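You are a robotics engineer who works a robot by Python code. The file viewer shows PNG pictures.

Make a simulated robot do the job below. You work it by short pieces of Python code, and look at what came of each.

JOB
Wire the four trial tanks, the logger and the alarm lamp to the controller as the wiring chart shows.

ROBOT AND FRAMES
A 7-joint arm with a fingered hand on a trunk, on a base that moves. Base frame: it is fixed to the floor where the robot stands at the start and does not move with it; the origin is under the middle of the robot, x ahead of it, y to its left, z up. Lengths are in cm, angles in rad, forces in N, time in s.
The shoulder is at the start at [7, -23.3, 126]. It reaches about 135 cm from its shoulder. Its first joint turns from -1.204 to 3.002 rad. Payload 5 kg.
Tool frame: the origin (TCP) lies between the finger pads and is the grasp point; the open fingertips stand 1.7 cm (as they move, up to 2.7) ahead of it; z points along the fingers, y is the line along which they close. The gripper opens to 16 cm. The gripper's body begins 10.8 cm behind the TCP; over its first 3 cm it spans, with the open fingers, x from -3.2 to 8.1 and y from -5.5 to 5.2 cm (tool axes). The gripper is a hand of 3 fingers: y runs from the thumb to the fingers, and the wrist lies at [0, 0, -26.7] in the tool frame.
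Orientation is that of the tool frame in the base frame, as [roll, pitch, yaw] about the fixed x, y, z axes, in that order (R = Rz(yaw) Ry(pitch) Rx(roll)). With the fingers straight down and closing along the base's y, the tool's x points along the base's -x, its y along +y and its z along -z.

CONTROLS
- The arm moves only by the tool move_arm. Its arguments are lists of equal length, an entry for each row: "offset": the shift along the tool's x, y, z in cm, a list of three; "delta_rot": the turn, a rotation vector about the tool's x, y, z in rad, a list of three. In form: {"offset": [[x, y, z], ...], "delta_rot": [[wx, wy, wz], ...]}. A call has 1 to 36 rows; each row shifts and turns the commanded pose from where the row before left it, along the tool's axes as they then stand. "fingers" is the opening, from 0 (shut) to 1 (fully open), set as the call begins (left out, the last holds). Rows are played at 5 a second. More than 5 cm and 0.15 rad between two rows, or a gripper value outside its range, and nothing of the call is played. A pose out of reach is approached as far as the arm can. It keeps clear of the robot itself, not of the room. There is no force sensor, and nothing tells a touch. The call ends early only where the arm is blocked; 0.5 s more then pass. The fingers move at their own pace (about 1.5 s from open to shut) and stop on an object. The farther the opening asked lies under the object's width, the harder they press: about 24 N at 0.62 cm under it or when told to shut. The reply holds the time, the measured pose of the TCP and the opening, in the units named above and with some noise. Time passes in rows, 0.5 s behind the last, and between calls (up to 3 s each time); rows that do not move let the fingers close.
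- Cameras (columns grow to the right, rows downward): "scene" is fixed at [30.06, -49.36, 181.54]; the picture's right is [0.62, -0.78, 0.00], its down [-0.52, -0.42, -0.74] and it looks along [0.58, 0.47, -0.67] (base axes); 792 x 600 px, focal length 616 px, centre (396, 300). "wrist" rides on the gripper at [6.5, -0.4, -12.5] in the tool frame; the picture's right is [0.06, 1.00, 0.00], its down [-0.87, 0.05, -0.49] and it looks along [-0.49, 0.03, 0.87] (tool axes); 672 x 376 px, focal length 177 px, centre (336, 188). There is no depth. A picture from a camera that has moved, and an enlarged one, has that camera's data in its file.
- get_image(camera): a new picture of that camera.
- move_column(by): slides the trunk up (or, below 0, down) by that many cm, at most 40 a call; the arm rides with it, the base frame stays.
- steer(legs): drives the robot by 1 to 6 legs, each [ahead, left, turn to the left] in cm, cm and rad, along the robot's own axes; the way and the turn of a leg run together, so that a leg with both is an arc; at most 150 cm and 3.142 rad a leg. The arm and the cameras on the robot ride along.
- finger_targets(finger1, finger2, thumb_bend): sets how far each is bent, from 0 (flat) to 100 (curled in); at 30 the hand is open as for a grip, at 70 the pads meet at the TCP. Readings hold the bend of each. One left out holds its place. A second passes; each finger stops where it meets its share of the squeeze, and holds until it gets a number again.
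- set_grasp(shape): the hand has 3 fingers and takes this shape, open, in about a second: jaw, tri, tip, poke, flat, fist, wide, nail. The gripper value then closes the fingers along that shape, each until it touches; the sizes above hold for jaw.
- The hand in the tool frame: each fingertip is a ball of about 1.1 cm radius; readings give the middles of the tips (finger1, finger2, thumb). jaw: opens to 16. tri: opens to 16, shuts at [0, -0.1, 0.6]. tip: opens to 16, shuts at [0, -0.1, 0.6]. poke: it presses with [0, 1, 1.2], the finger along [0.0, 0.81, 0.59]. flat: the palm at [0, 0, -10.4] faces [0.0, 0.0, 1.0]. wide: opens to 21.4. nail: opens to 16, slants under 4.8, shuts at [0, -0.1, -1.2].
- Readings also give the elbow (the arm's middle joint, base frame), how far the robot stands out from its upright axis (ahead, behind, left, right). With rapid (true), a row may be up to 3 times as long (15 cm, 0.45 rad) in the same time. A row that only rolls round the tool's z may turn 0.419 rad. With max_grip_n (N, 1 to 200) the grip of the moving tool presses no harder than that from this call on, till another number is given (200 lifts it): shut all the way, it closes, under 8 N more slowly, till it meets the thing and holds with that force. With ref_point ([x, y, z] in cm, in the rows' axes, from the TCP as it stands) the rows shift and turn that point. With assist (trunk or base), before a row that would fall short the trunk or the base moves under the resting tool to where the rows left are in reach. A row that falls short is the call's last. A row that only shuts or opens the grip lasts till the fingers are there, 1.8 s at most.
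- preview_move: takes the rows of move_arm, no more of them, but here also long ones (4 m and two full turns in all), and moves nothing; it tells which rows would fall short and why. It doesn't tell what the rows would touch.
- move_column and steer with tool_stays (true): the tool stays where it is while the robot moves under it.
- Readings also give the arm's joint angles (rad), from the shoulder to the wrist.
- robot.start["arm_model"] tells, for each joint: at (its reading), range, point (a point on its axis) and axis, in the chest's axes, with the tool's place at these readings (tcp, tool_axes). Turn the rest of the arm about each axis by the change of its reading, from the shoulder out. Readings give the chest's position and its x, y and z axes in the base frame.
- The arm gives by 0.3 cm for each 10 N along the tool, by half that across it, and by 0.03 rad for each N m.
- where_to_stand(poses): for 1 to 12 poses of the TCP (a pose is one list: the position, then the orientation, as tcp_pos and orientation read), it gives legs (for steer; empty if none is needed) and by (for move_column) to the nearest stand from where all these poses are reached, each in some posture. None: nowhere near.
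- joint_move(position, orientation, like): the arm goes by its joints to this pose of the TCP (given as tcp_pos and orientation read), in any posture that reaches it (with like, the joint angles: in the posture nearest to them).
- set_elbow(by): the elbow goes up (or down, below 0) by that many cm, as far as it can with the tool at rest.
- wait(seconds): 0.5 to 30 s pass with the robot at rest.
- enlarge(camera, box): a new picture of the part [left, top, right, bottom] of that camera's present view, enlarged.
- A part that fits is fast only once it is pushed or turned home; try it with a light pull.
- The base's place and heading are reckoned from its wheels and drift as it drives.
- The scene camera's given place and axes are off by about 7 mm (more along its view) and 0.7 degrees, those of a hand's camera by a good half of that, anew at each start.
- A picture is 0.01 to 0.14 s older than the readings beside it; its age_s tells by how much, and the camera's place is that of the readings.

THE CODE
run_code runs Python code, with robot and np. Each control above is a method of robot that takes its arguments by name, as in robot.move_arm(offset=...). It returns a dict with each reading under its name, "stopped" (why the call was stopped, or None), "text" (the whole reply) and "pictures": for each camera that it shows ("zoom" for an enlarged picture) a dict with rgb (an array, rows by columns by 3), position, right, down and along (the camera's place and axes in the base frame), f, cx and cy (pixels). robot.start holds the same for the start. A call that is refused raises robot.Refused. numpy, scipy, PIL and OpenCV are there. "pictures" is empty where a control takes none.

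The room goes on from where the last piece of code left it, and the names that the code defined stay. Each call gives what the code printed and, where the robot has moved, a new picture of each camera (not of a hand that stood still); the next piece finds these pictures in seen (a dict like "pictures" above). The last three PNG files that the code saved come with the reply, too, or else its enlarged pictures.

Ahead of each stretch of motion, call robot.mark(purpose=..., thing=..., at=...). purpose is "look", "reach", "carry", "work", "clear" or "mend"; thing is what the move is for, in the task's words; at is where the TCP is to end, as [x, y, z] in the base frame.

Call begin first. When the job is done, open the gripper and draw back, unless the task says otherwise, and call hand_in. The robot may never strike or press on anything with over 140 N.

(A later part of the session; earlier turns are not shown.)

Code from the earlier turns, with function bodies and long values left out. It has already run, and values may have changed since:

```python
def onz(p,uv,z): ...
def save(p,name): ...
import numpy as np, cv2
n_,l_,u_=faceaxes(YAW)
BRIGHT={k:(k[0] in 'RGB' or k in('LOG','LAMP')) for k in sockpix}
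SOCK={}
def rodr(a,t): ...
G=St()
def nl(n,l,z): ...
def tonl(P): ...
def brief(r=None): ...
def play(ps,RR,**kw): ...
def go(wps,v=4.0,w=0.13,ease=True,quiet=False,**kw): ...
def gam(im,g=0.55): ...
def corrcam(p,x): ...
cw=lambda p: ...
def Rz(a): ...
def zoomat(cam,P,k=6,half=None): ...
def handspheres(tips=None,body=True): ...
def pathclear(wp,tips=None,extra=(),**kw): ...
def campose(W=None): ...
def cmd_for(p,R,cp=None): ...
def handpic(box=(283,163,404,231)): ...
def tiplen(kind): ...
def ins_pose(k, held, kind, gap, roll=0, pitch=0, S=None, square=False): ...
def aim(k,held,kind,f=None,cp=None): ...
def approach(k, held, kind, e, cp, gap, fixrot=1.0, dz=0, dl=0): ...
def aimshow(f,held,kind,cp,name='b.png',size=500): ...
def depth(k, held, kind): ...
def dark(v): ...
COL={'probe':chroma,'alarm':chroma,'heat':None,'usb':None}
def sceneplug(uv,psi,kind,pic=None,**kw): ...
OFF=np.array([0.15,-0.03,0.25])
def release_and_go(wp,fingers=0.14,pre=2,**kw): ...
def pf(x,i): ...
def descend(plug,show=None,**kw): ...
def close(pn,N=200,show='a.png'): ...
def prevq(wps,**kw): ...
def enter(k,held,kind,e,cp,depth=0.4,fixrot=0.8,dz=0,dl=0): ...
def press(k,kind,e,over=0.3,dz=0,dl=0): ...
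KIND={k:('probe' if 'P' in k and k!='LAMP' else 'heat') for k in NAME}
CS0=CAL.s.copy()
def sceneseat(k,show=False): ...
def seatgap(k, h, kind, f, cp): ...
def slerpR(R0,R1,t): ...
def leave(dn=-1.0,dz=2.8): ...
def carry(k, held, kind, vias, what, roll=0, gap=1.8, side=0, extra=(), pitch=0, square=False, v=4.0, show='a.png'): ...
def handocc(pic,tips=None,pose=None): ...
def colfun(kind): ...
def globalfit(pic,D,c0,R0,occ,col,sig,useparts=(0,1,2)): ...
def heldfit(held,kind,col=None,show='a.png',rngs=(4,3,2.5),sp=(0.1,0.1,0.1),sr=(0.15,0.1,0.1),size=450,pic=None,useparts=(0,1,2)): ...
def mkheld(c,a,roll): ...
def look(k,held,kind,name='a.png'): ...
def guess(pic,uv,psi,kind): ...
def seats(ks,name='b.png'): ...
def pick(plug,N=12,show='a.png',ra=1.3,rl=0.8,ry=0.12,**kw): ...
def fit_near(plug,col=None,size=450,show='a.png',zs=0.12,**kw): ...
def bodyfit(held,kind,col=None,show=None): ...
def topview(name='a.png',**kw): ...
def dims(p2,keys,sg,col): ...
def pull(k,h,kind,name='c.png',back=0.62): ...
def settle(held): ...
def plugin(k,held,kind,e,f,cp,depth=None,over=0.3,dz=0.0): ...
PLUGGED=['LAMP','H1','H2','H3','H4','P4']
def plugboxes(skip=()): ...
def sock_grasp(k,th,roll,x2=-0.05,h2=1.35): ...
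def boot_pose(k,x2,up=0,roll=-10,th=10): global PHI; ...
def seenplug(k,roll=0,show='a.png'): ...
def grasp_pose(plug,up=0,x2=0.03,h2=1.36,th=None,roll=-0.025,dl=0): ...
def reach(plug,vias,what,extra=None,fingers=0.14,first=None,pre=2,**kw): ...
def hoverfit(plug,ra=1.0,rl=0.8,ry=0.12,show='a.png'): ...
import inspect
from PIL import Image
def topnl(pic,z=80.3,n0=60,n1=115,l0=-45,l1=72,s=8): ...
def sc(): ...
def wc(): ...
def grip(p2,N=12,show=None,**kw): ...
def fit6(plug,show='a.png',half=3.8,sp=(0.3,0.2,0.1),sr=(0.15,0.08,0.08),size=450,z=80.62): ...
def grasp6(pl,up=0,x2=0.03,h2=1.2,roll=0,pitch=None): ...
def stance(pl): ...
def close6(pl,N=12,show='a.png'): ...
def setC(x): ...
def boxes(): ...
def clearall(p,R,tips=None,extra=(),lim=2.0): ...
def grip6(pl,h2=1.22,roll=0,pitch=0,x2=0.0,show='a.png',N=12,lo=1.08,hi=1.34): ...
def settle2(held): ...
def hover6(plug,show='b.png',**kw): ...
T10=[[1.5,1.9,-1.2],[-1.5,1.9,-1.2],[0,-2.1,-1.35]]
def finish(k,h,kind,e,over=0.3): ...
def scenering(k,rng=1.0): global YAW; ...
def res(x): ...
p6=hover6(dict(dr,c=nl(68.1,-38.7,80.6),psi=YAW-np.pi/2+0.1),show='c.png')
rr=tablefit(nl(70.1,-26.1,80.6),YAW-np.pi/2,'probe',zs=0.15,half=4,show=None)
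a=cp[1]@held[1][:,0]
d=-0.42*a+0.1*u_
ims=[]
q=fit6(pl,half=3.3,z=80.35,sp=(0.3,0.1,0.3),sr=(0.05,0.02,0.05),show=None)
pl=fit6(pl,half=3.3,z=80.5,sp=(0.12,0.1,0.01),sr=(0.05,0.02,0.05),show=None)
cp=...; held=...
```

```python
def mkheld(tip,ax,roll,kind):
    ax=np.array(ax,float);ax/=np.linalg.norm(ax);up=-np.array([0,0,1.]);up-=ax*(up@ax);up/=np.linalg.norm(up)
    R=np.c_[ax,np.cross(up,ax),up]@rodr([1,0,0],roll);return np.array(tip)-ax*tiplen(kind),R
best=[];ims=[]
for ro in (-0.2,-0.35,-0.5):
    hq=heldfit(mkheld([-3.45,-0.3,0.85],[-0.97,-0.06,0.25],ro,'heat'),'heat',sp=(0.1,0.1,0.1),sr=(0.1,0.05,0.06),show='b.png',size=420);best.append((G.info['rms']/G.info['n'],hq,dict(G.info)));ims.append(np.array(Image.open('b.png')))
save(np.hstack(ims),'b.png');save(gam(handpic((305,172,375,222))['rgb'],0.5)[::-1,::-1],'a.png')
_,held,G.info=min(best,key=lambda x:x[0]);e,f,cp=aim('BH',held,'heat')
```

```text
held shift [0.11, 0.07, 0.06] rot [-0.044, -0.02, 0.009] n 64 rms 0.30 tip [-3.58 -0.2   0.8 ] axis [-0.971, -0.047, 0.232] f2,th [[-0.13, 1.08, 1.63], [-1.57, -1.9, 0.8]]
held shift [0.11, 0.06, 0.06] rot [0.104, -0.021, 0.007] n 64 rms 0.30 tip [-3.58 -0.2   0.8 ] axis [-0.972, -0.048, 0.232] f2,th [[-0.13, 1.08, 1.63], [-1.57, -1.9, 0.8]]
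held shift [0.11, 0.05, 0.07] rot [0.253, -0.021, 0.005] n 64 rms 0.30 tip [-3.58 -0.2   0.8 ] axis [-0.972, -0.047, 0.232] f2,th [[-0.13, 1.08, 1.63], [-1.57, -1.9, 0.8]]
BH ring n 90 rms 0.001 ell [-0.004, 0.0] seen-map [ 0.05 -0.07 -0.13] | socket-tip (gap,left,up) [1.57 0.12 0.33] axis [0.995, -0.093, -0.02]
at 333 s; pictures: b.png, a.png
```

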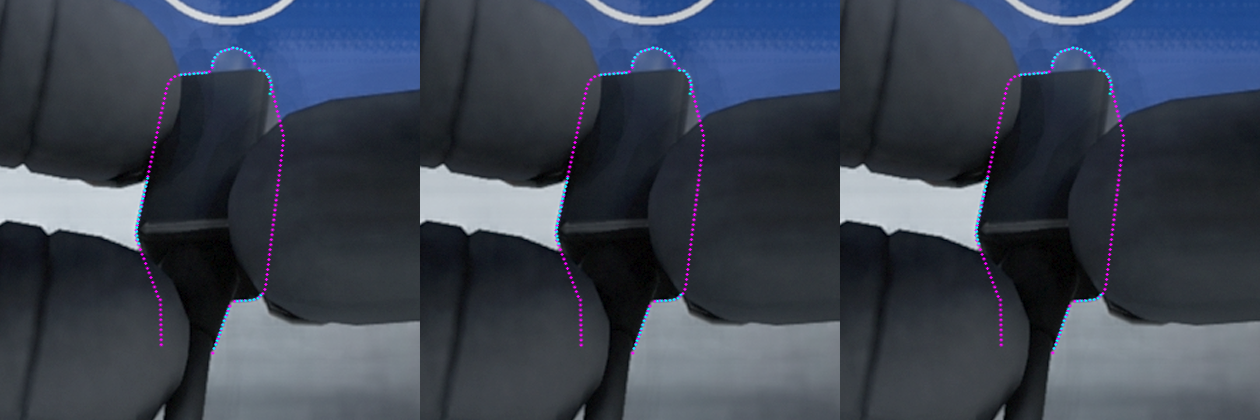

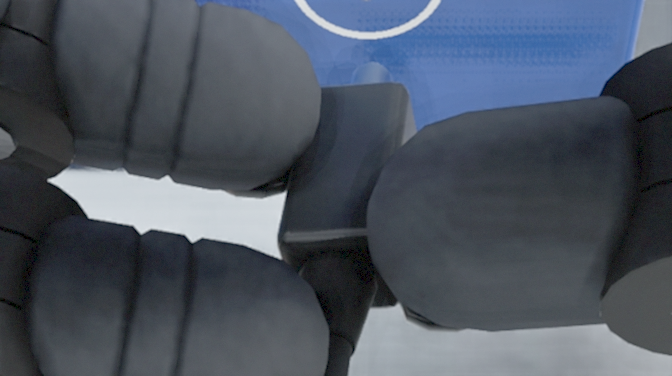

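```python
h,g=plugin('BH',held,'heat',e,f,cp,over=0.35)
```

```text
t 334.5 stop None tcp [ 98.31 -49.59  84.  ] nl [105.19 -32.56  84.  ] err [0.26 0.13 0.32] rerr [-0.001, 0.004, 0.005] w 0.36 bend [75.0, 73.0, 59.0] 
  tips [[1.46, 1.01, -1.28], [-1.54, 1.34, -1.07], [0.03, -1.68, -1.31]] q [1.433, 1.222, -2.0, 1.274, -0.791, 0.063, 0.236] elb [53.28, -44.96, 141.62]
held shift [-0.03, 0.02, -0.01] rot [0.097, 0.006, 0.017] n 49 rms 0.46 tip [-3.55 -0.14  0.82] axis [-0.97, -0.032, 0.24] f2,th [[-0.09, 1.21, 1.53], [-1.57, -1.81, 0.97]]
BH ring n 54 rms 0.007 ell [] seen-map [ 0.16 -0.05 -0.04] | socket-tip (gap,left,up) [-0.14 -0.1   0.02] axis [1.0, -0.002, -0.016]
t 336.3 stop None tcp [ 99.17 -49.99  83.92] nl [106.1  -32.81  83.92] err [-0.02 -0.03  0.23] rerr [0.001, 0.004, 0.008] w 0.22 bend [75.0, 73.0, 60.0] 
  tips [[1.46, 0.94, -1.16], [-1.54, 1.34, -1.07], [-0.05, -1.53, -1.35]] q [1.428, 1.203, -1.997, 1.243, -0.794, 0.079, 0.227] elb [54.07, -44.49, 141.3]
held shift [-0.01, 0.03, -0.0] rot [0.023, 0.001, 0.015] n 42 rms 0.38 tip [-3.54 -0.08  0.83] axis [-0.97, -0.018, 0.243] f2,th [[-0.06, 1.21, 1.5], [-1.52, -1.65, 1.09]]
BH ring n 30 rms 0.004 ell [] seen-map [ 0.07  0.02 -0.17] | socket-tip (gap,left,up) [-0.93 -0.08 -0.03] axis [1.0, 0.013, -0.021]
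  GAP -0.02
t 338.0 stop None tcp [ 99.09 -49.9   83.98] nl [106.01 -32.73  83.98] err [ 0.51 -0.03  0.29] rerr [0.001, 0.003, 0.008] w 0.22 bend [74.0, 73.0, 60.0] 
  tips [[1.54, 0.98, -1.13], [-1.51, 1.36, -1.07], [-0.02, -1.61, -1.18]] q [1.428, 1.211, -1.993, 1.253, -0.792, 0.072, 0.229] elb [53.5, -44.56, 141.18]
held shift [-0.1, 0.02, -0.0] rot [0.037, -0.0, 0.026] n 45 rms 0.52 tip [-3.58  0.01  0.85] axis [-0.969, 0.008, 0.246] f2,th [[-0.11, 1.27, 1.45], [-1.6, -1.66, 0.97]]
BH ring n 33 rms 0.003 ell [] seen-map [ 0.22 -0.05 -0.24] | socket-tip (gap,left,up) [-0.87 -0.18 -0.02] axis [0.999, 0.041, -0.02]
  GAP 0.05
at 338 s; pictures: scene, wrist, b.png, c.png
```

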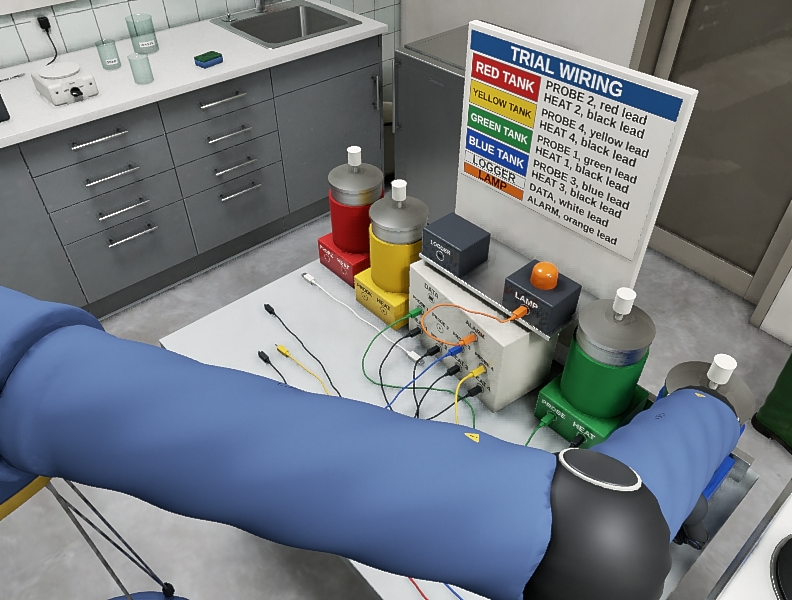

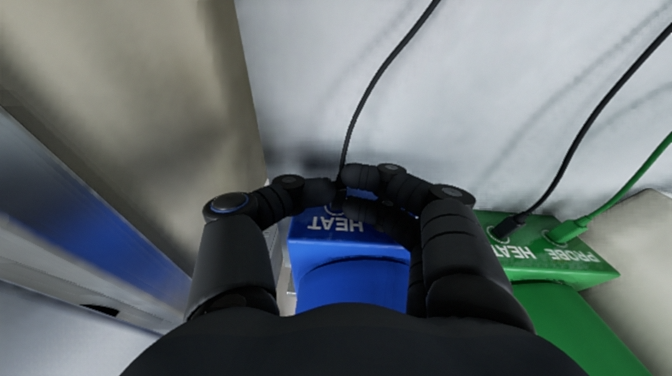

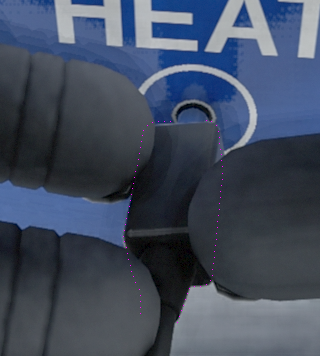

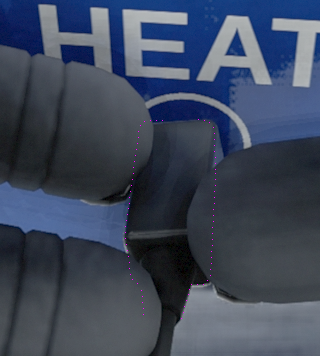

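```python
PLUGGED.append('BH');G.last='BH'
reach(rr,[(97,-32,91,0.1),(77,-27,89,0.8)],'red lead, right plug',fingers=0.11)
save(topnl(wc(),n0=60,n1=85,l0=-40,l1=-10,s=20),'a.png');seats(['BH'],'c.png')
p6=hover6(rr)
```

```text
path (0.79, 'B', [-1.5, 2.2, -1.2]) grasp (19.45, 'counter', [-1.5, 2.2, -1.2])
t 343.2 stop None tcp [ 64.94 -36.53  83.43] nl [ 70.11 -25.23  83.43] err [ 0.28 -0.22  0.19] rerr [0.001, 0.002, 0.004] w 1.6 bend [71.0, 71.0, 56.0] 
  tips [[1.49, 1.96, -1.23], [-1.52, 1.86, -1.18], [-0.01, -2.07, -1.34]] q [1.264, 1.536, -1.913, 2.018, -1.077, -0.428, 2.011] elb [35.91, -49.16, 143.36]
BH gap -0.00 roll -0.16 pitch -0.002 yaw -0.004 n 73 rms 0.30
plug [64.597, -37.493, -1.722, 80.52] nl [ 69.93 -26.23  80.52] n 118 rms 0.29 sdz 0.04
held shift [0.02, 0.01, -0.04] rot [0.012, -0.005, 0.001] n 146 rms 0.54 tip [-3.34 -0.5   3.77] axis [-0.976, -0.141, 0.168] f2,th [[-0.15, 2.14, 4.49], [-1.1, -1.96, 4.54]]
world nl [ 69.94 -26.26  80.48] roll 0.012 pitch(nose down) -0.005 psi -1.721
at 343 s; pictures: scene, wrist, a.png, c.png, b.png
```

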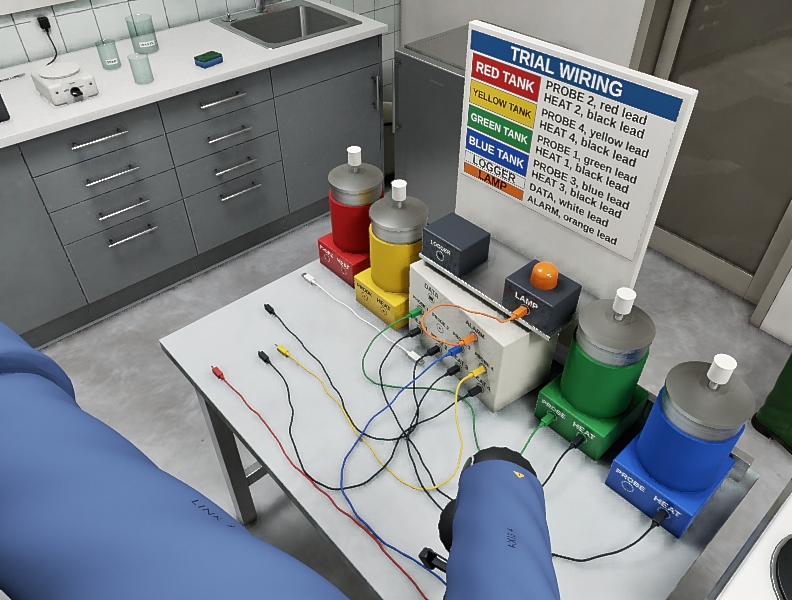

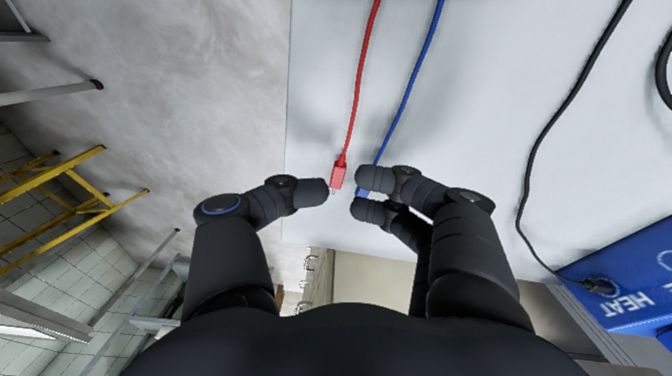

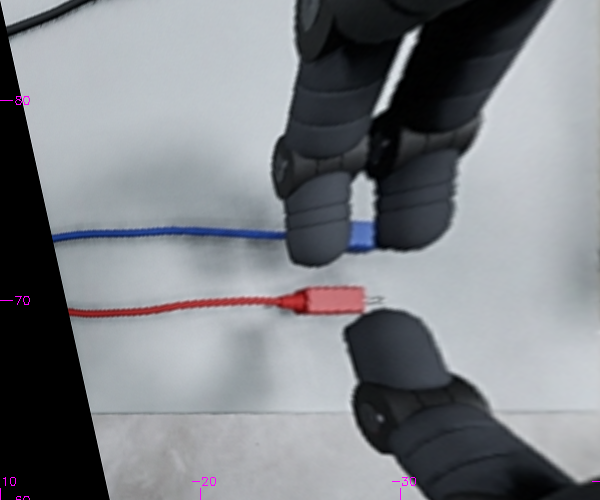

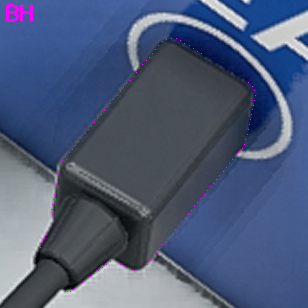

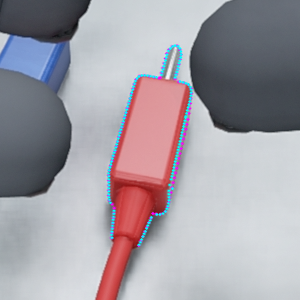

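```python
def down6(pl,h2=1.22,roll=0,pitch=0,x2=0.0,dy=0):
    p,R=grasp6(pl,h2=h2,roll=roll,pitch=pitch,x2=x2);p=p+Rz(pl['psi'])@[0,dy,0]
    T=cmd_for(p,R);dz=G.p[2]-T[0][2]
    go([(T[0]+min(1.3,dz*0.5)*u_,T[1],1.2),(T[0],T[1],0.7)],w=0.06,quiet=True)
    return near6(pl)
def near6(pl,z=None):
    z=pl['c'][2] if z is None else z;out=[]
    import io,contextlib
    for dz in (-0.12,0,0.12):
        with contextlib.redirect_stdout(io.StringIO()):
            q=fit6(pl,half=3.3,z=z+dz,sp=(0.2,0.2,0.06),sr=(0.02,0.02,0.05),show=None)
        out.append((G.info['rms'],G.info['n'],q));print('z %.2f rms %.2f n %d'%(q['c'][2],G.info['rms'],G.info['n']),end=' ');stance(q)
    q=min(out,key=lambda x:x[0]/x[1])[2]
    q=fit6(q,half=3.3,z=q['c'][2],sp=(0.05,0.05,0.04),sr=(0.02,0.02,0.03),show='b.png',size=400);G.S=stance(q);return q
p6['c'][2]=80.52
p7=down6(p6,h2=1.26,roll=0.02,pitch=-0.03,x2=-0.08,dy=-0.1)
```

```text
z 80.52 rms 0.32 n 153 stance [[-2.98, 1.6, 0.97], [-0.01, 1.74, 1.81], [-1.0, -2.2, 1.33]]
z 80.54 rms 0.32 n 152 stance [[-2.96, 1.61, 0.93], [0.01, 1.75, 1.78], [-0.99, -2.19, 1.31]]
z 80.57 rms 0.31 n 151 stance [[-2.94, 1.62, 0.89], [0.02, 1.76, 1.75], [-0.97, -2.18, 1.29]]
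held shift [0.02, 0.0, -0.02] rot [-0.003, -0.001, -0.001] n 152 rms 0.31 tip [-3.67 -0.42  0.8 ] axis [-0.969, -0.134, 0.208] f2,th [[0.01, 1.76, 1.78], [-0.98, -2.19, 1.31]]
world nl [ 70.05 -26.1   80.55] roll -0.017 pitch(nose down) 0.002 psi -1.724
stance [[-2.96, 1.62, 0.92], [0.01, 1.76, 1.78], [-0.98, -2.19, 1.31]]
at 345 s; pictures: scene, wrist, b.png
```

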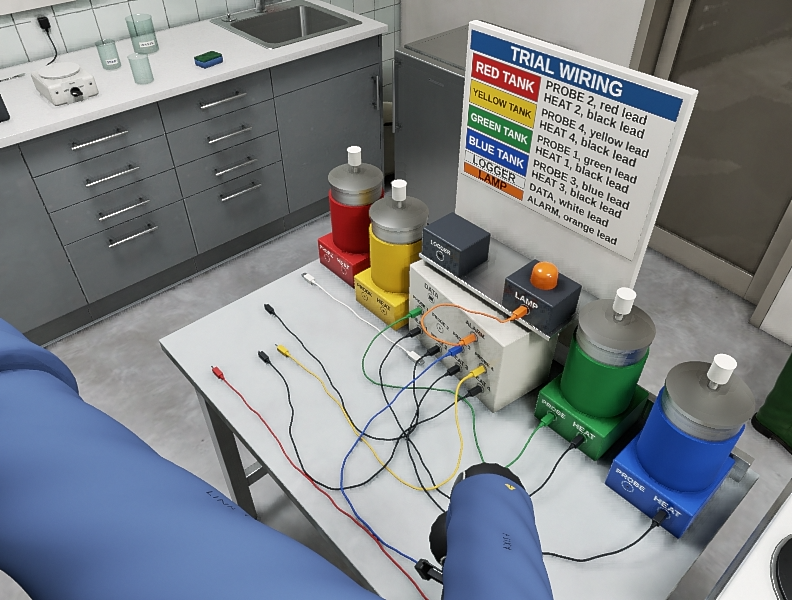

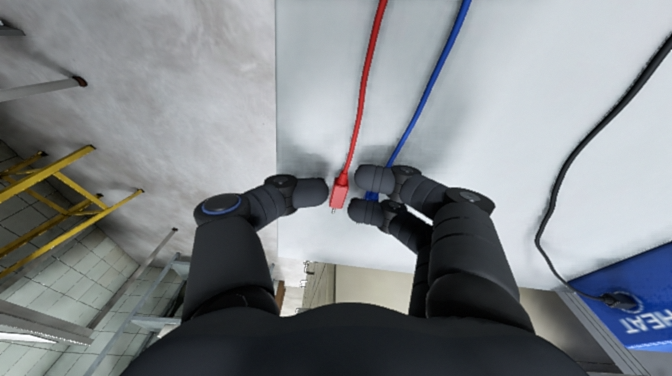

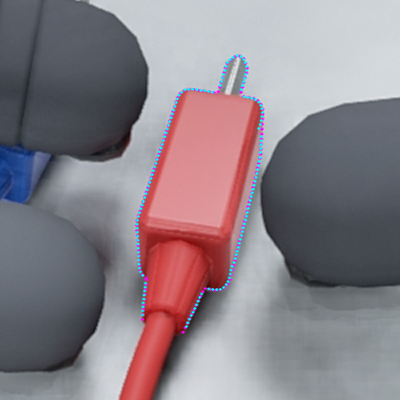

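```python
Rp=Rz(p7['psi']);X,Y=Rp[:,0],Rp[:,1];p0=G.p.copy()
robot.mark(purpose='mend',thing='slide the blue plug clear of the red plug',at=list(p0))
go([(p0+1.9*X+0.3*Y,G.R,0.55),(p0+1.9*X+0.3*Y+1.0*u_,G.R,0.6),(p0+0.1*X+0.1*Y+1.0*u_,G.R,0.8),(p0-0.1*X+0.1*Y-0.1*u_,G.R,0.5)])
p7=near6(p7);save(gam(zoomat('wrist',p7['c'],half=5)['rgb'],0.7)[::-1,::-1],'a.png')
```

```text
t 347.6 stop None tcp [ 65.09 -36.66  80.26] nl [ 70.28 -25.33  80.26] err [ 0.39 -0.42  0.4 ] rerr [-0.001, -0.002, -0.001] w 1.79 bend [71.0, 71.0, 57.0] 
  tips [[1.47, 1.95, -1.29], [-1.49, 1.92, -1.26], [-0.01, -2.07, -1.34]] q [1.19, 1.497, -1.916, 1.99, -0.998, -0.492, 2.018] elb [37.6, -48.94, 141.91]
z 80.42 rms 0.31 n 132 stance [[-3.05, 1.86, 0.82], [-0.17, 2.22, 1.39], [-1.08, -1.93, 1.13]]
z 80.45 rms 0.30 n 128 stance [[-3.03, 1.87, 0.79], [-0.15, 2.22, 1.37], [-1.07, -1.93, 1.11]]
z 80.46 rms 0.33 n 127 stance [[-3.02, 1.87, 0.76], [-0.14, 2.23, 1.35], [-1.06, -1.92, 1.1]]
held shift [0.0, 0.0, 0.0] rot [-0.0, 0.001, 0.0] n 133 rms 0.31 tip [-3.79 -0.69  0.62] axis [-0.97, -0.134, 0.201] f2,th [[-0.17, 2.22, 1.4], [-1.09, -1.93, 1.14]]
world nl [ 70.   -26.22  80.42] roll -0.011 pitch(nose down) -0.004 psi -1.722
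stance [[-3.05, 1.86, 0.82], [-0.17, 2.22, 1.4], [-1.09, -1.93, 1.14]]
at 348 s; pictures: scene, wrist, b.png, a.png
```

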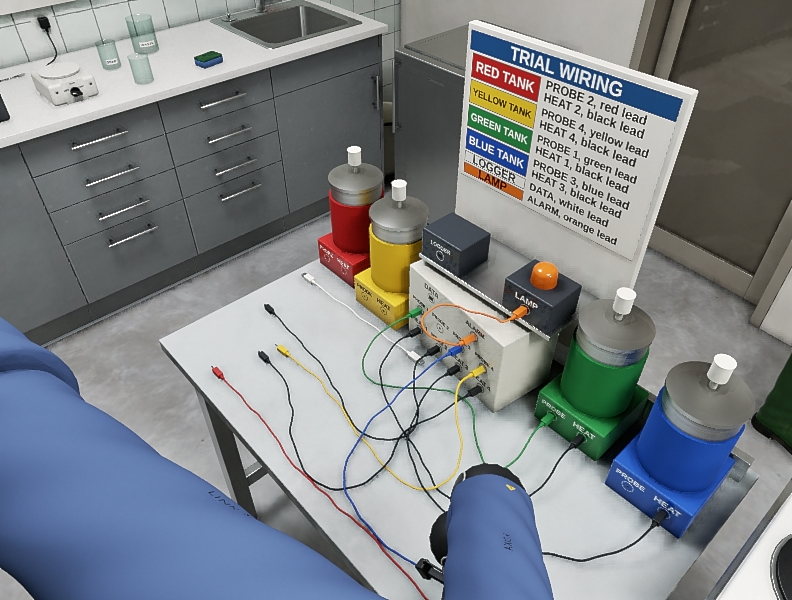

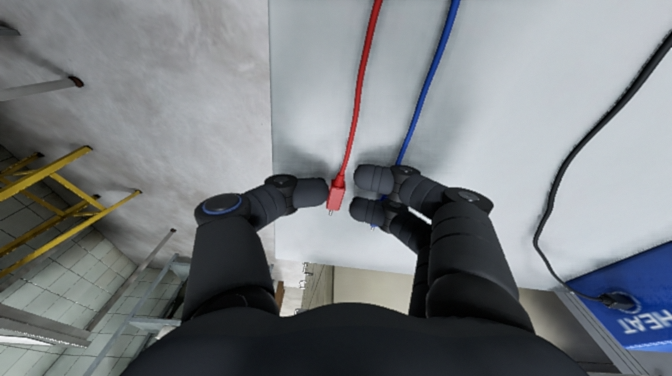

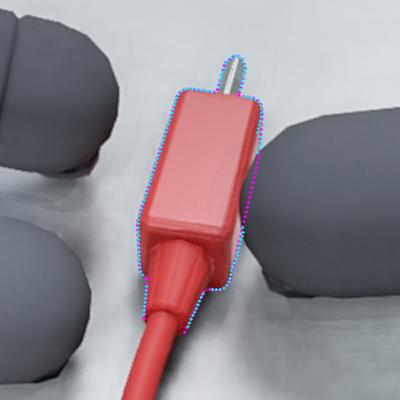

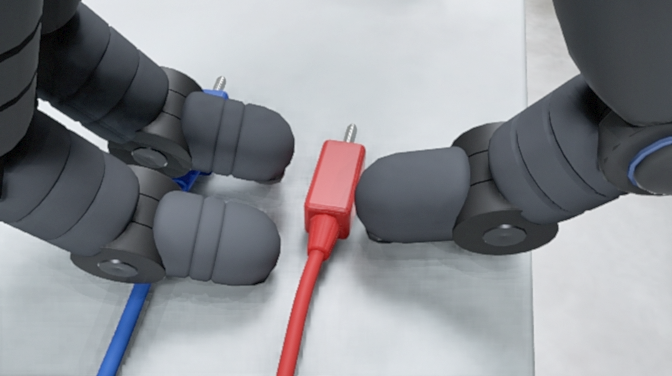

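```python
held=close6(p7)
```

```text
t 349.1 bend [74.0, 73.0, 59.0] tips [[1.5, 1.26, -1.18], [-1.47, 1.32, -1.19], [0.01, -1.55, -1.39]] w 0.75
held shift [-0.02, 0.27, 0.12] rot [-0.041, 0.001, 0.028] n 99 rms 0.30 tip [-3.84 -0.34  0.52] axis [-0.973, -0.107, 0.203] f2,th [[-0.04, 1.3, 1.26], [-1.22, -1.7, 1.0]]
at 349 s; pictures: scene, wrist, a.png
```

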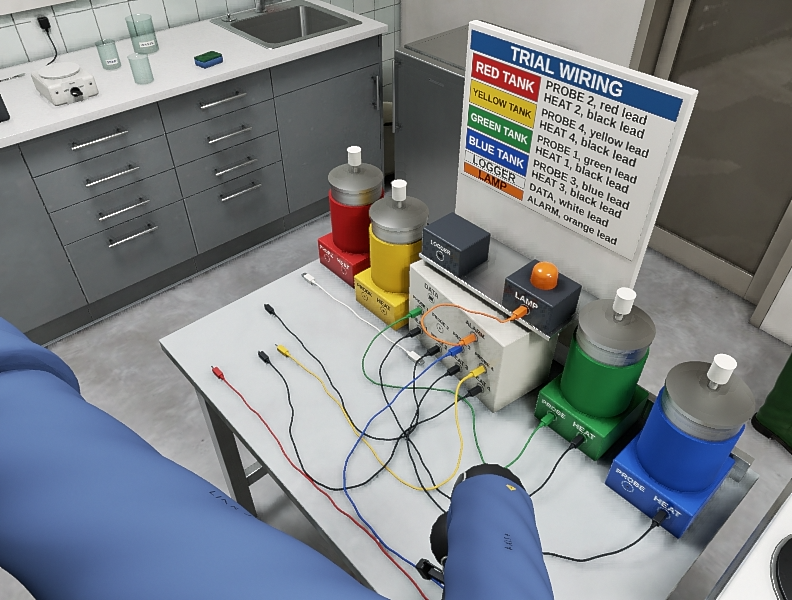

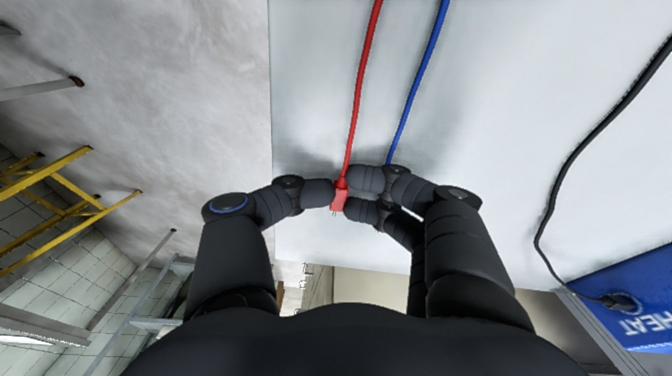

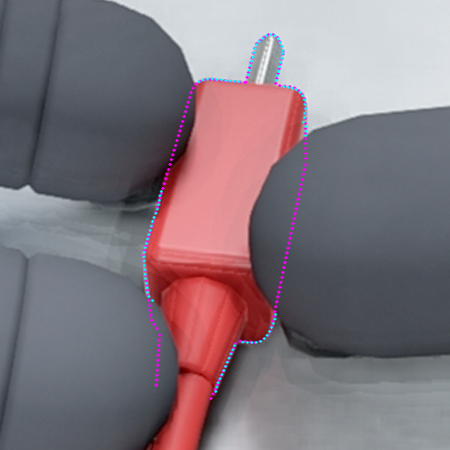

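```python
held=settle2(held)
p,R=ins_pose('P2',held,'probe',1.8,roll=0);print(tonl(p))
for ro in (-6,-3,0,3,6): print(ro,{k:v[0] for k,v in clearall(*ins_pose('P2',held,'probe',-1.39,roll=np.radians(ro)),T10,extra=plugboxes(),lim=2.0).items()})
wp=[(G.p+2.2*u_,G.R,1.3),(nl(73,-23,89),slerpR(G.R,R,0.12)),(nl(84,-10,94),slerpR(G.R,R,0.55)),(nl(90,9,95.5),slerpR(G.R,R,0.9)),(nl(94,26,95),R)]
pc=pathclear(wp,extra=plugboxes());print(pc);assert pc[0]>1.5 and prevq(wp)
robot.mark(purpose='carry',thing='red lead to PROBE 2',at=list(p))
go(wp)
held=heldfit(held,'probe',show='a.png',size=400)
ZW=cw(robot.enlarge(camera='wrist',box=[130,130,420,330])['pictures']['zoom']);save(gam(ZW['rgb'],0.7),'b.png')
ZS=corrcam(robot.enlarge(camera='scene',box=[395,270,555,391])['pictures']['zoom'],CS0);save(gam(ZS['rgb'],0.7),'c.png')
```

```text
[102.02  21.88  89.73]
-6 {'C': 0.33, 'P3': 1.51, 'P1': 0.13, 'P1c': 0.23}
-3 {'C': 0.31, 'P3': 1.32, 'P3c': 1.93, 'P1': 0.32, 'P1c': 0.5}
0 {'C': 0.28, 'P3': 1.15, 'P3c': 1.74, 'P1': 0.53, 'P1c': 0.65}
3 {'C': 0.26, 'P3': 0.93, 'P3c': 1.52, 'P1': 0.76, 'P1c': 0.82}
6 {'C': 0.24, 'P3': 0.66, 'P3c': 1.24, 'P1': 1.01, 'P1c': 1.0, 'ALARM': 1.91}
(7.96, 'ALARMc', [-1.5, 1.3, -1.2])
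t 353.8 stop None tcp [97.2   9.87 95.2 ] nl [94.21 25.89 95.2 ] err [ 0.19 -0.14  0.2 ] rerr [0.002, 0.005, 0.003] w 0.44 bend [74.0, 74.0, 87.0] 
  tips [[1.57, 1.09, -1.2], [-1.45, 1.19, -1.21], [0.0, -1.33, -1.5]] q [1.543, 0.686, -1.874, 1.939, -1.267, -0.361, 1.433] elb [76.82, -26.38, 143.81]
held shift [0.05, 0.03, -0.12] rot [-0.177, -0.04, -0.031] n 76 rms 0.33 tip [-3.86 -0.34  0.64] axis [-0.978, -0.11, 0.179] f2,th [[-0.06, 0.73, 1.7], [-1.26, -1.81, 0.89]]
at 354 s; pictures: scene, wrist, a.png, b.png, c.png
```

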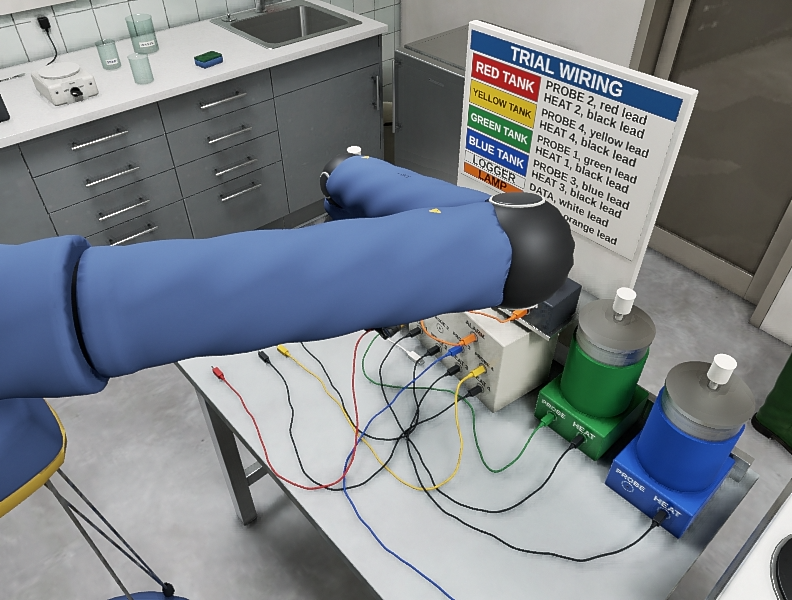

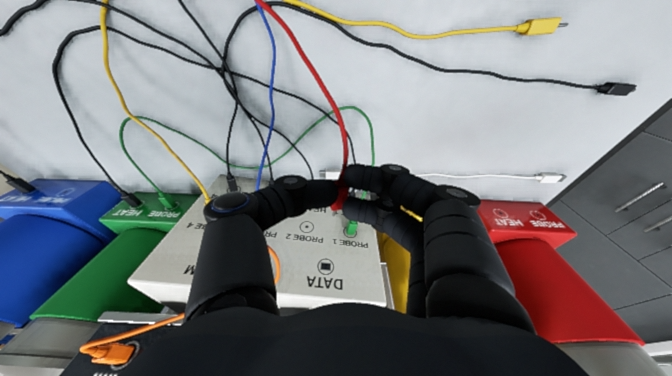

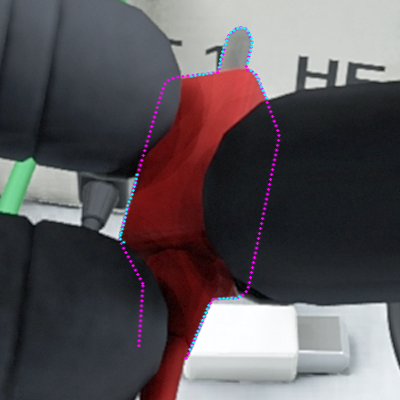

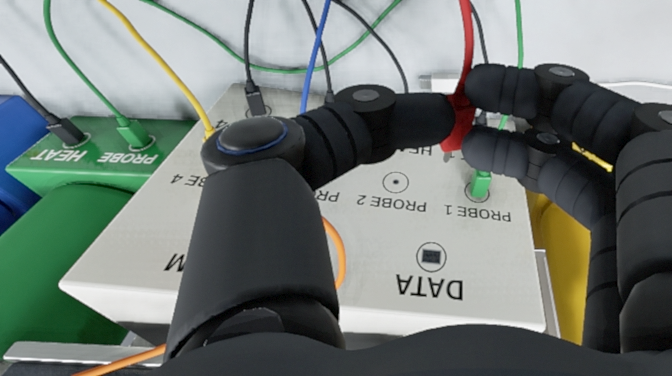

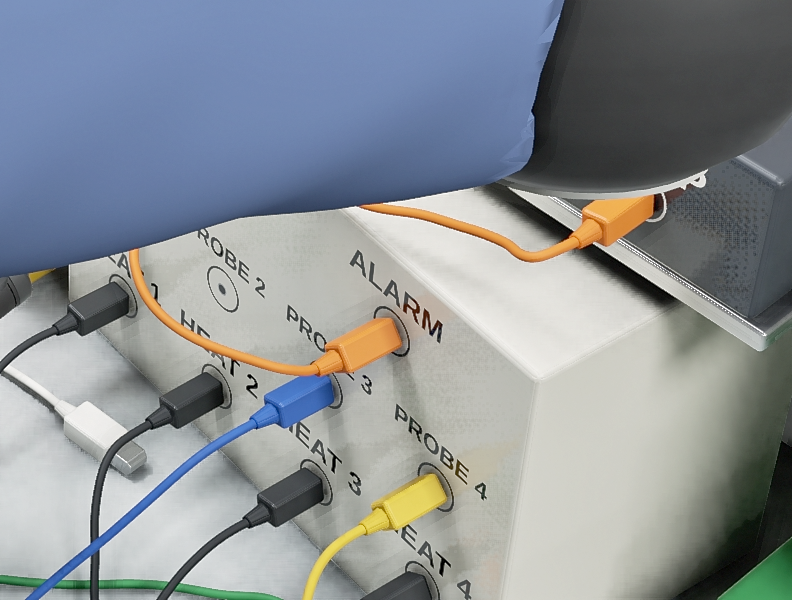

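```python
from scipy.interpolate import splprep,splev
cv=np.array([(320,370),(270,368),(220,352),(170,325),(145,292),(133,255),(145,222),(180,195),(215,176),(250,170),(300,178),(345,195),(400,210),(460,226),(520,255),(570,243)],float)
tck,uu=splprep(cv.T,s=0);C2=np.array(splev(np.linspace(0,1,400),tck)).T
def rayof(p,uv):
    a=onz(p,uv,50)-p['position'];b=onz(p,uv,150)-p['position'];d=a if a@p['along']>0 else b;return p['position'],d/np.linalg.norm(d)
for uv in [(322,217),(335,235),(342,258),(340,280),(334,290)]:
    o1,d1=rayof(ZW,uv);ds=[];Ps=[]
    for c in C2:
        o2,d2=rayof(ZS,c);t=np.linalg.lstsq(np.c_[d1,-d2],o2-o1,rcond=None)[0];A=o1+t[0]*d1;B=o2+t[1]*d2;ds.append(np.linalg.norm(A-B));Ps.append(A)
    ds=np.array(ds);idx=[i for i in range(1,399) if ds[i]<ds[i-1] and ds[i]<ds[i+1] and ds[i]<0.4]
    print(uv,[(C2[i].round(0).tolist(),tonl(Ps[i]).round(1).tolist(),round(ds[i],2)) for i in idx])
for c,zz in [((320,370),96),((270,368),96),((345,195),100.2),((400,210),100.3),((300,178),100)]: print(c,tonl(onz(ZS,c,zz)))
print(tonl(SOCK['P2']),tonl(SOCK['DATA']),tonl(SOCK['ALARM']))
p,R=ins_pose('P2',held,'probe',-1.39,roll=0);S=handspheres();X=S[:,:3]@R.T+p
for s,x in zip(S,X):
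    if s[1]<-1 and abs(s[0])<0.3: print(s.round(1),tonl(x).round(1))
save(np.zeros((4,4,3),np.uint8),'t.png')
```

```text
(322, 217) [([135.0, 268.0], [100.1, 19.1, 97.6], np.float64(0.03))]
(335, 235) [([136.0, 239.0], [100.8, 19.8, 98.2], np.float64(0.0))]
(342, 258) [([158.0, 209.0], [102.3, 20.1, 98.7], np.float64(0.02)), ([437.0, 218.0], [115.2, 16.0, 93.1], np.float64(0.01))]
(340, 280) [([197.0, 185.0], [104.1, 19.7, 99.2], np.float64(0.0)), ([314.0, 183.0], [109.4, 18.1, 97.2], np.float64(0.01))]
(334, 290) [([213.0, 177.0], [104.7, 19.4, 99.5], np.float64(0.01)), ([286.0, 174.0], [107.9, 18.4, 98.4], np.float64(0.0))]
(320, 370) [102.65  11.19  96.  ]
(270, 368) [101.27  12.58  96.  ]
(345, 195) [107.22  14.58 100.2 ]
(400, 210) [108.11  12.46 100.3 ]
(300, 178) [106.79  16.63 100.  ]
[107.65  21.23  89.97] [108.09  24.7   95.96] [106.35  10.81  95.96]
[ 0.  -1.3 -1.5  1.2] [104.8  20.2  91.4]
[ 0.  -2.4 -1.8  1.2] [104.8  19.1  91.7]
[ 0.  -3.4 -2.   1.2] [104.7  18.1  92. ]
[ 0.  -3.4 -2.   1.3] [104.7  18.1  92. ]
[ 0.  -4.2 -3.   1.3] [104.5  17.3  93. ]
[ 0.  -5.1 -4.   1.3] [104.3  16.5  94. ]
[ 0.  -5.9 -5.   1.3] [104.2  15.7  94.9]
[ 0.  -5.9 -5.   1.6] [104.2  15.7  94.9]
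[ 0.  -5.4 -6.5  1.6] [103.9  16.2  96.4]
[ 0.  -4.9 -8.   1.6] [103.6  16.7  97.9]
[ 0.  -4.5 -9.5  1.6] [103.4  17.2  99.3]
[  0.   -4.  -11.    1.6] [103.1  17.7 100.8]
[  0.   -3.5 -12.6   2.3] [102.8  18.2 102.4]
[  0.   -3.  -15.    2.3] [102.4  18.8 104.7]
at 354 s; pictures: none, as the robot has not moved
```

```python
p,R=ins_pose('P2',held,'probe',1.8,roll=np.radians(2));pn_=tonl(p-OFF);print(pn_)
wp=[(nl(100.3,28.8,93.8),Rz(0.25)@R,2.2),(nl(102.3,25.8,93.4),Rz(0.3)@R,1.4),(nl(101.6,21.6,92.7),Rz(0.1)@R,1.4),(p-OFF,R,1.2)]
pc=pathclear(wp,extra=plugboxes());print(pc);assert pc[0]>0.7 and prevq(wp)
robot.mark(purpose='carry',thing='red lead to PROBE 2, brushing the orange loop aside',at=list(p))
go(wp)
held=heldfit(held,'probe',show='a.png',size=400);e,f,cp=aim('P2',held,'probe')
save(gam(robot.enlarge(camera='scene',box=[410,285,570,406])['pictures']['zoom']['rgb'],0.7),'c.png')
```

```text
[101.81  21.86  89.66]
(1.42, 'P1c', [-1.4, 3.8, -1.9])
t 356.8 stop None tcp [104.29   4.57  89.92] nl [102.08  21.84  89.92] err [ 0.26 -0.06  0.26] rerr [-0.004, -0.0, 0.005] w 0.43 bend [74.0, 74.0, 87.0] 
  tips [[1.52, 1.22, -1.17], [-1.45, 1.19, -1.21], [0.0, -1.33, -1.5]] q [1.482, 0.719, -1.874, 1.712, -1.134, -0.286, 1.145] elb [75.69, -27.84, 140.9]
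held shift [-0.04, -0.02, 0.03] rot [-0.027, -0.003, 0.001] n 78 rms 0.33 tip [-3.83 -0.35  0.6 ] axis [-0.978, -0.108, 0.177] f2,th [[-0.02, 0.71, 1.7], [-1.22, -1.81, 0.82]]
P2 ring n 90 rms 0.001 ell [0.004, -0.0] seen-map [ 0.03 -0.1   0.06] | socket-tip (gap,left,up) [ 1.92 -0.05 -0.07] axis [1.0, 0.005, 0.002]
at 357 s; pictures: scene, wrist, a.png, c.png
```

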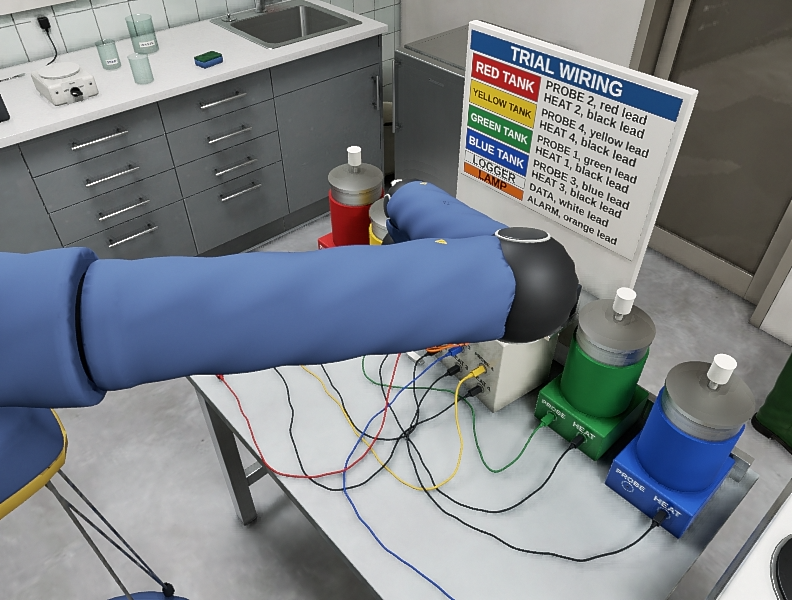

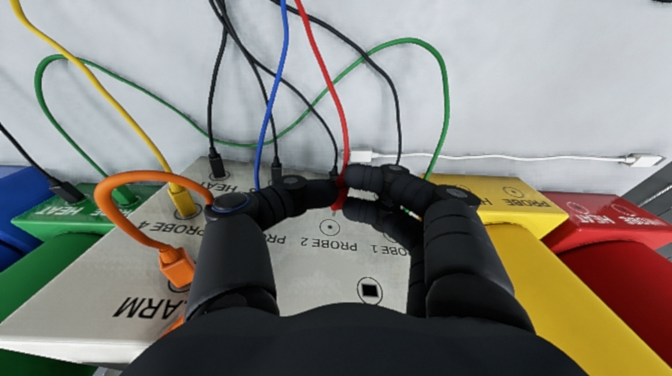

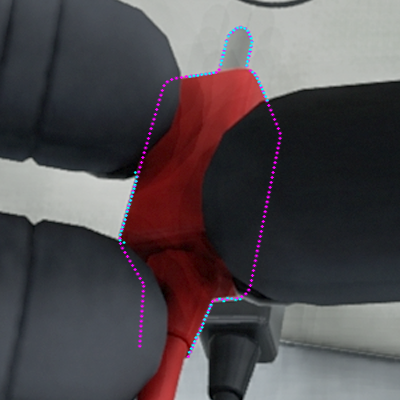

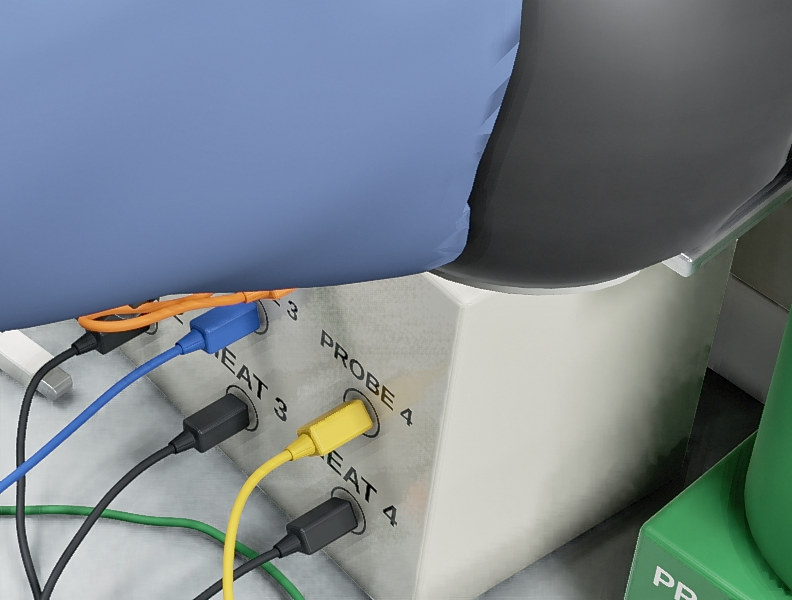

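```python
h,g=plugin('P2',held,'probe',e,f,cp)
```

```text
t 358.6 stop None tcp [106.41   3.95  89.8 ] nl [104.27  21.58  89.8 ] err [0.03 0.06 0.21] rerr [-0.003, -0.001, 0.009] w 0.43 bend [74.0, 74.0, 87.0] 
  tips [[1.52, 1.22, -1.17], [-1.5, 1.25, -1.19], [0.0, -1.33, -1.5]] q [1.48, 0.707, -1.876, 1.651, -1.117, -0.262, 1.1] elb [75.88, -27.44, 141.18]
held shift [-0.03, -0.02, 0.01] rot [-0.051, 0.003, 0.001] n 55 rms 0.45 tip [-3.8  -0.36  0.59] axis [-0.978, -0.108, 0.18] f2,th [[0.05, 0.7, 1.74], [-1.2, -1.83, 0.71]]
P2 ring n 49 rms 0.002 ell [] seen-map [ 0.07 -0.06 -0.05] | socket-tip (gap,left,up) [-0.37  0.    0.05] axis [1.0, 0.006, -0.001]
t 360.4 stop None tcp [107.62   3.46  90.  ] nl [105.55  21.3   90.  ] err [-0.03 -0.06  0.38] rerr [-0.001, 0.001, 0.004] w 0.2 bend [74.0, 73.0, 86.0] 
  tips [[1.47, 1.21, -1.1], [-1.55, 1.26, -1.1], [0.02, -1.22, -1.44]] q [1.48, 0.698, -1.871, 1.62, -1.119, -0.246, 1.082] elb [76.16, -26.72, 140.9]
held shift [-0.12, 0.05, -0.01] rot [-0.028, 0.004, -0.017] n 56 rms 0.38 tip [-3.68 -0.35  0.58] axis [-0.976, -0.125, 0.177] f2,th [[0.21, 0.66, 1.7], [-1.07, -1.79, 0.65]]
P2 ring n 23 rms 0.002 ell [] seen-map [ 0.24 -0.13 -0.02] | socket-tip (gap,left,up) [-1.33  0.05 -0.08] axis [1.0, -0.016, -0.0]
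  GAP -0.02
t 361.8 stop None tcp [107.41   3.56  89.92] nl [105.32  21.36  89.92] err [ 0.36 -0.13  0.3 ] rerr [-0.003, -0.002, 0.003] w 0.23 bend [74.0, 73.0, 85.0] 
  tips [[1.47, 1.21, -1.1], [-1.55, 1.26, -1.1], [0.03, -1.27, -1.35]] q [1.478, 0.702, -1.869, 1.627, -1.121, -0.255, 1.089] elb [75.93, -26.48, 141.12]
held shift [-0.07, -0.03, -0.01] rot [0.019, -0.005, 0.027] n 54 rms 0.42 tip [-3.76 -0.32  0.61] axis [-0.978, -0.098, 0.184] f2,th [[0.16, 0.72, 1.69], [-1.18, -1.72, 0.6]]
P2 ring n 27 rms 0.003 ell [] seen-map [ 0.23 -0.08 -0.17] | socket-tip (gap,left,up) [-1.27  0.02 -0.07] axis [1.0, 0.008, -0.004]
  GAP 0.04
at 362 s; pictures: scene, wrist, b.png, c.png
```

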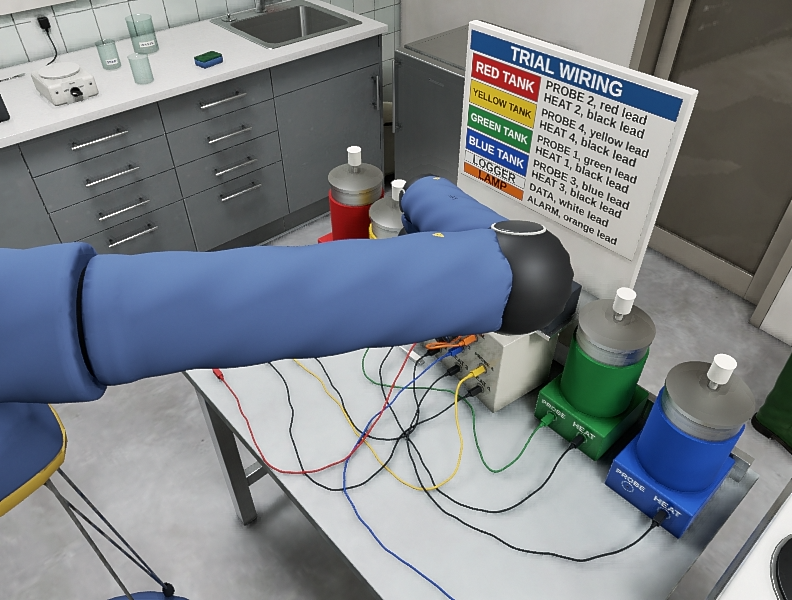

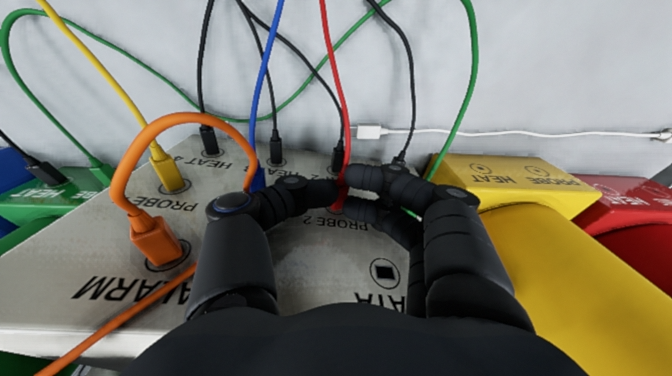

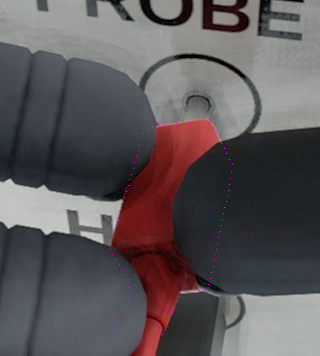

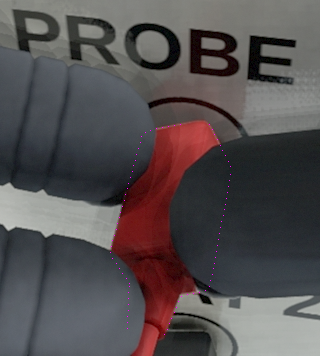

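```python
PLUGGED.append('P2');G.last='P2'
ZD=zoomat('wrist',SOCK['DATA'],half=2.2);save(gam(ZD['rgb'],0.7)[::-1,::-1],'a.png')
ZR=zoomat('wrist',nl(104.3,23.9,80.6),half=3.5);save(gam(ZR['rgb'],1.3)[::-1,::-1],'b.png')
ZL=zoomat('wrist',nl(103,62.7,80.6),half=4);save(gam(ZL['rgb'],1.3)[::-1,::-1],'c.png')
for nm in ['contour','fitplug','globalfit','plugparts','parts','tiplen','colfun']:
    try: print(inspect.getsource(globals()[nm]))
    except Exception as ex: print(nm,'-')
print(COL['usb'],KIND['DATA'],BRIGHT['DATA'],BRIGHT['LOG'])
```

```text
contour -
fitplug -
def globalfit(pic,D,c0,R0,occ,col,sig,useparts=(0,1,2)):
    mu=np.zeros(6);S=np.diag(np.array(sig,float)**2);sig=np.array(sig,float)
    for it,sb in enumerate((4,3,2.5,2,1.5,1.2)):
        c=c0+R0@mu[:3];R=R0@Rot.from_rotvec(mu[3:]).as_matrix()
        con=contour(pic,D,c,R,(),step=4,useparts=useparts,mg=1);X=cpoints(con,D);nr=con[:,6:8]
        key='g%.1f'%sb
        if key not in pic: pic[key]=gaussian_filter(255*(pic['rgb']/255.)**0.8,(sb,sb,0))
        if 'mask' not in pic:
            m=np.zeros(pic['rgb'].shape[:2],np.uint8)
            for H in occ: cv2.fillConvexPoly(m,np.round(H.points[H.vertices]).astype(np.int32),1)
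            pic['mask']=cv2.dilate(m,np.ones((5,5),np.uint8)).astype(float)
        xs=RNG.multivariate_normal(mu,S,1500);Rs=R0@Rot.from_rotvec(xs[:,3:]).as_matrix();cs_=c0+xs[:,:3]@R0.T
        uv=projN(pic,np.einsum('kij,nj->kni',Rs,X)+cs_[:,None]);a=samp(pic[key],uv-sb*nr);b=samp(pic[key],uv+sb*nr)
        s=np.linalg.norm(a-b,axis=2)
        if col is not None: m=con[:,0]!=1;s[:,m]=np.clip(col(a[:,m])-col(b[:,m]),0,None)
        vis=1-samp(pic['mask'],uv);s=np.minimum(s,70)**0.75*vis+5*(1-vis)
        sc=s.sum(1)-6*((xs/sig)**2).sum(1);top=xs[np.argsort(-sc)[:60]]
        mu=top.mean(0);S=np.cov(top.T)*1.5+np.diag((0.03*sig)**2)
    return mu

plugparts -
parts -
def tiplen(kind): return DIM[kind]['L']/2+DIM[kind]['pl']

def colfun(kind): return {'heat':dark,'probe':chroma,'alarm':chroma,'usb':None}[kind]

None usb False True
at 362 s; pictures: a.png, b.png, c.png
```

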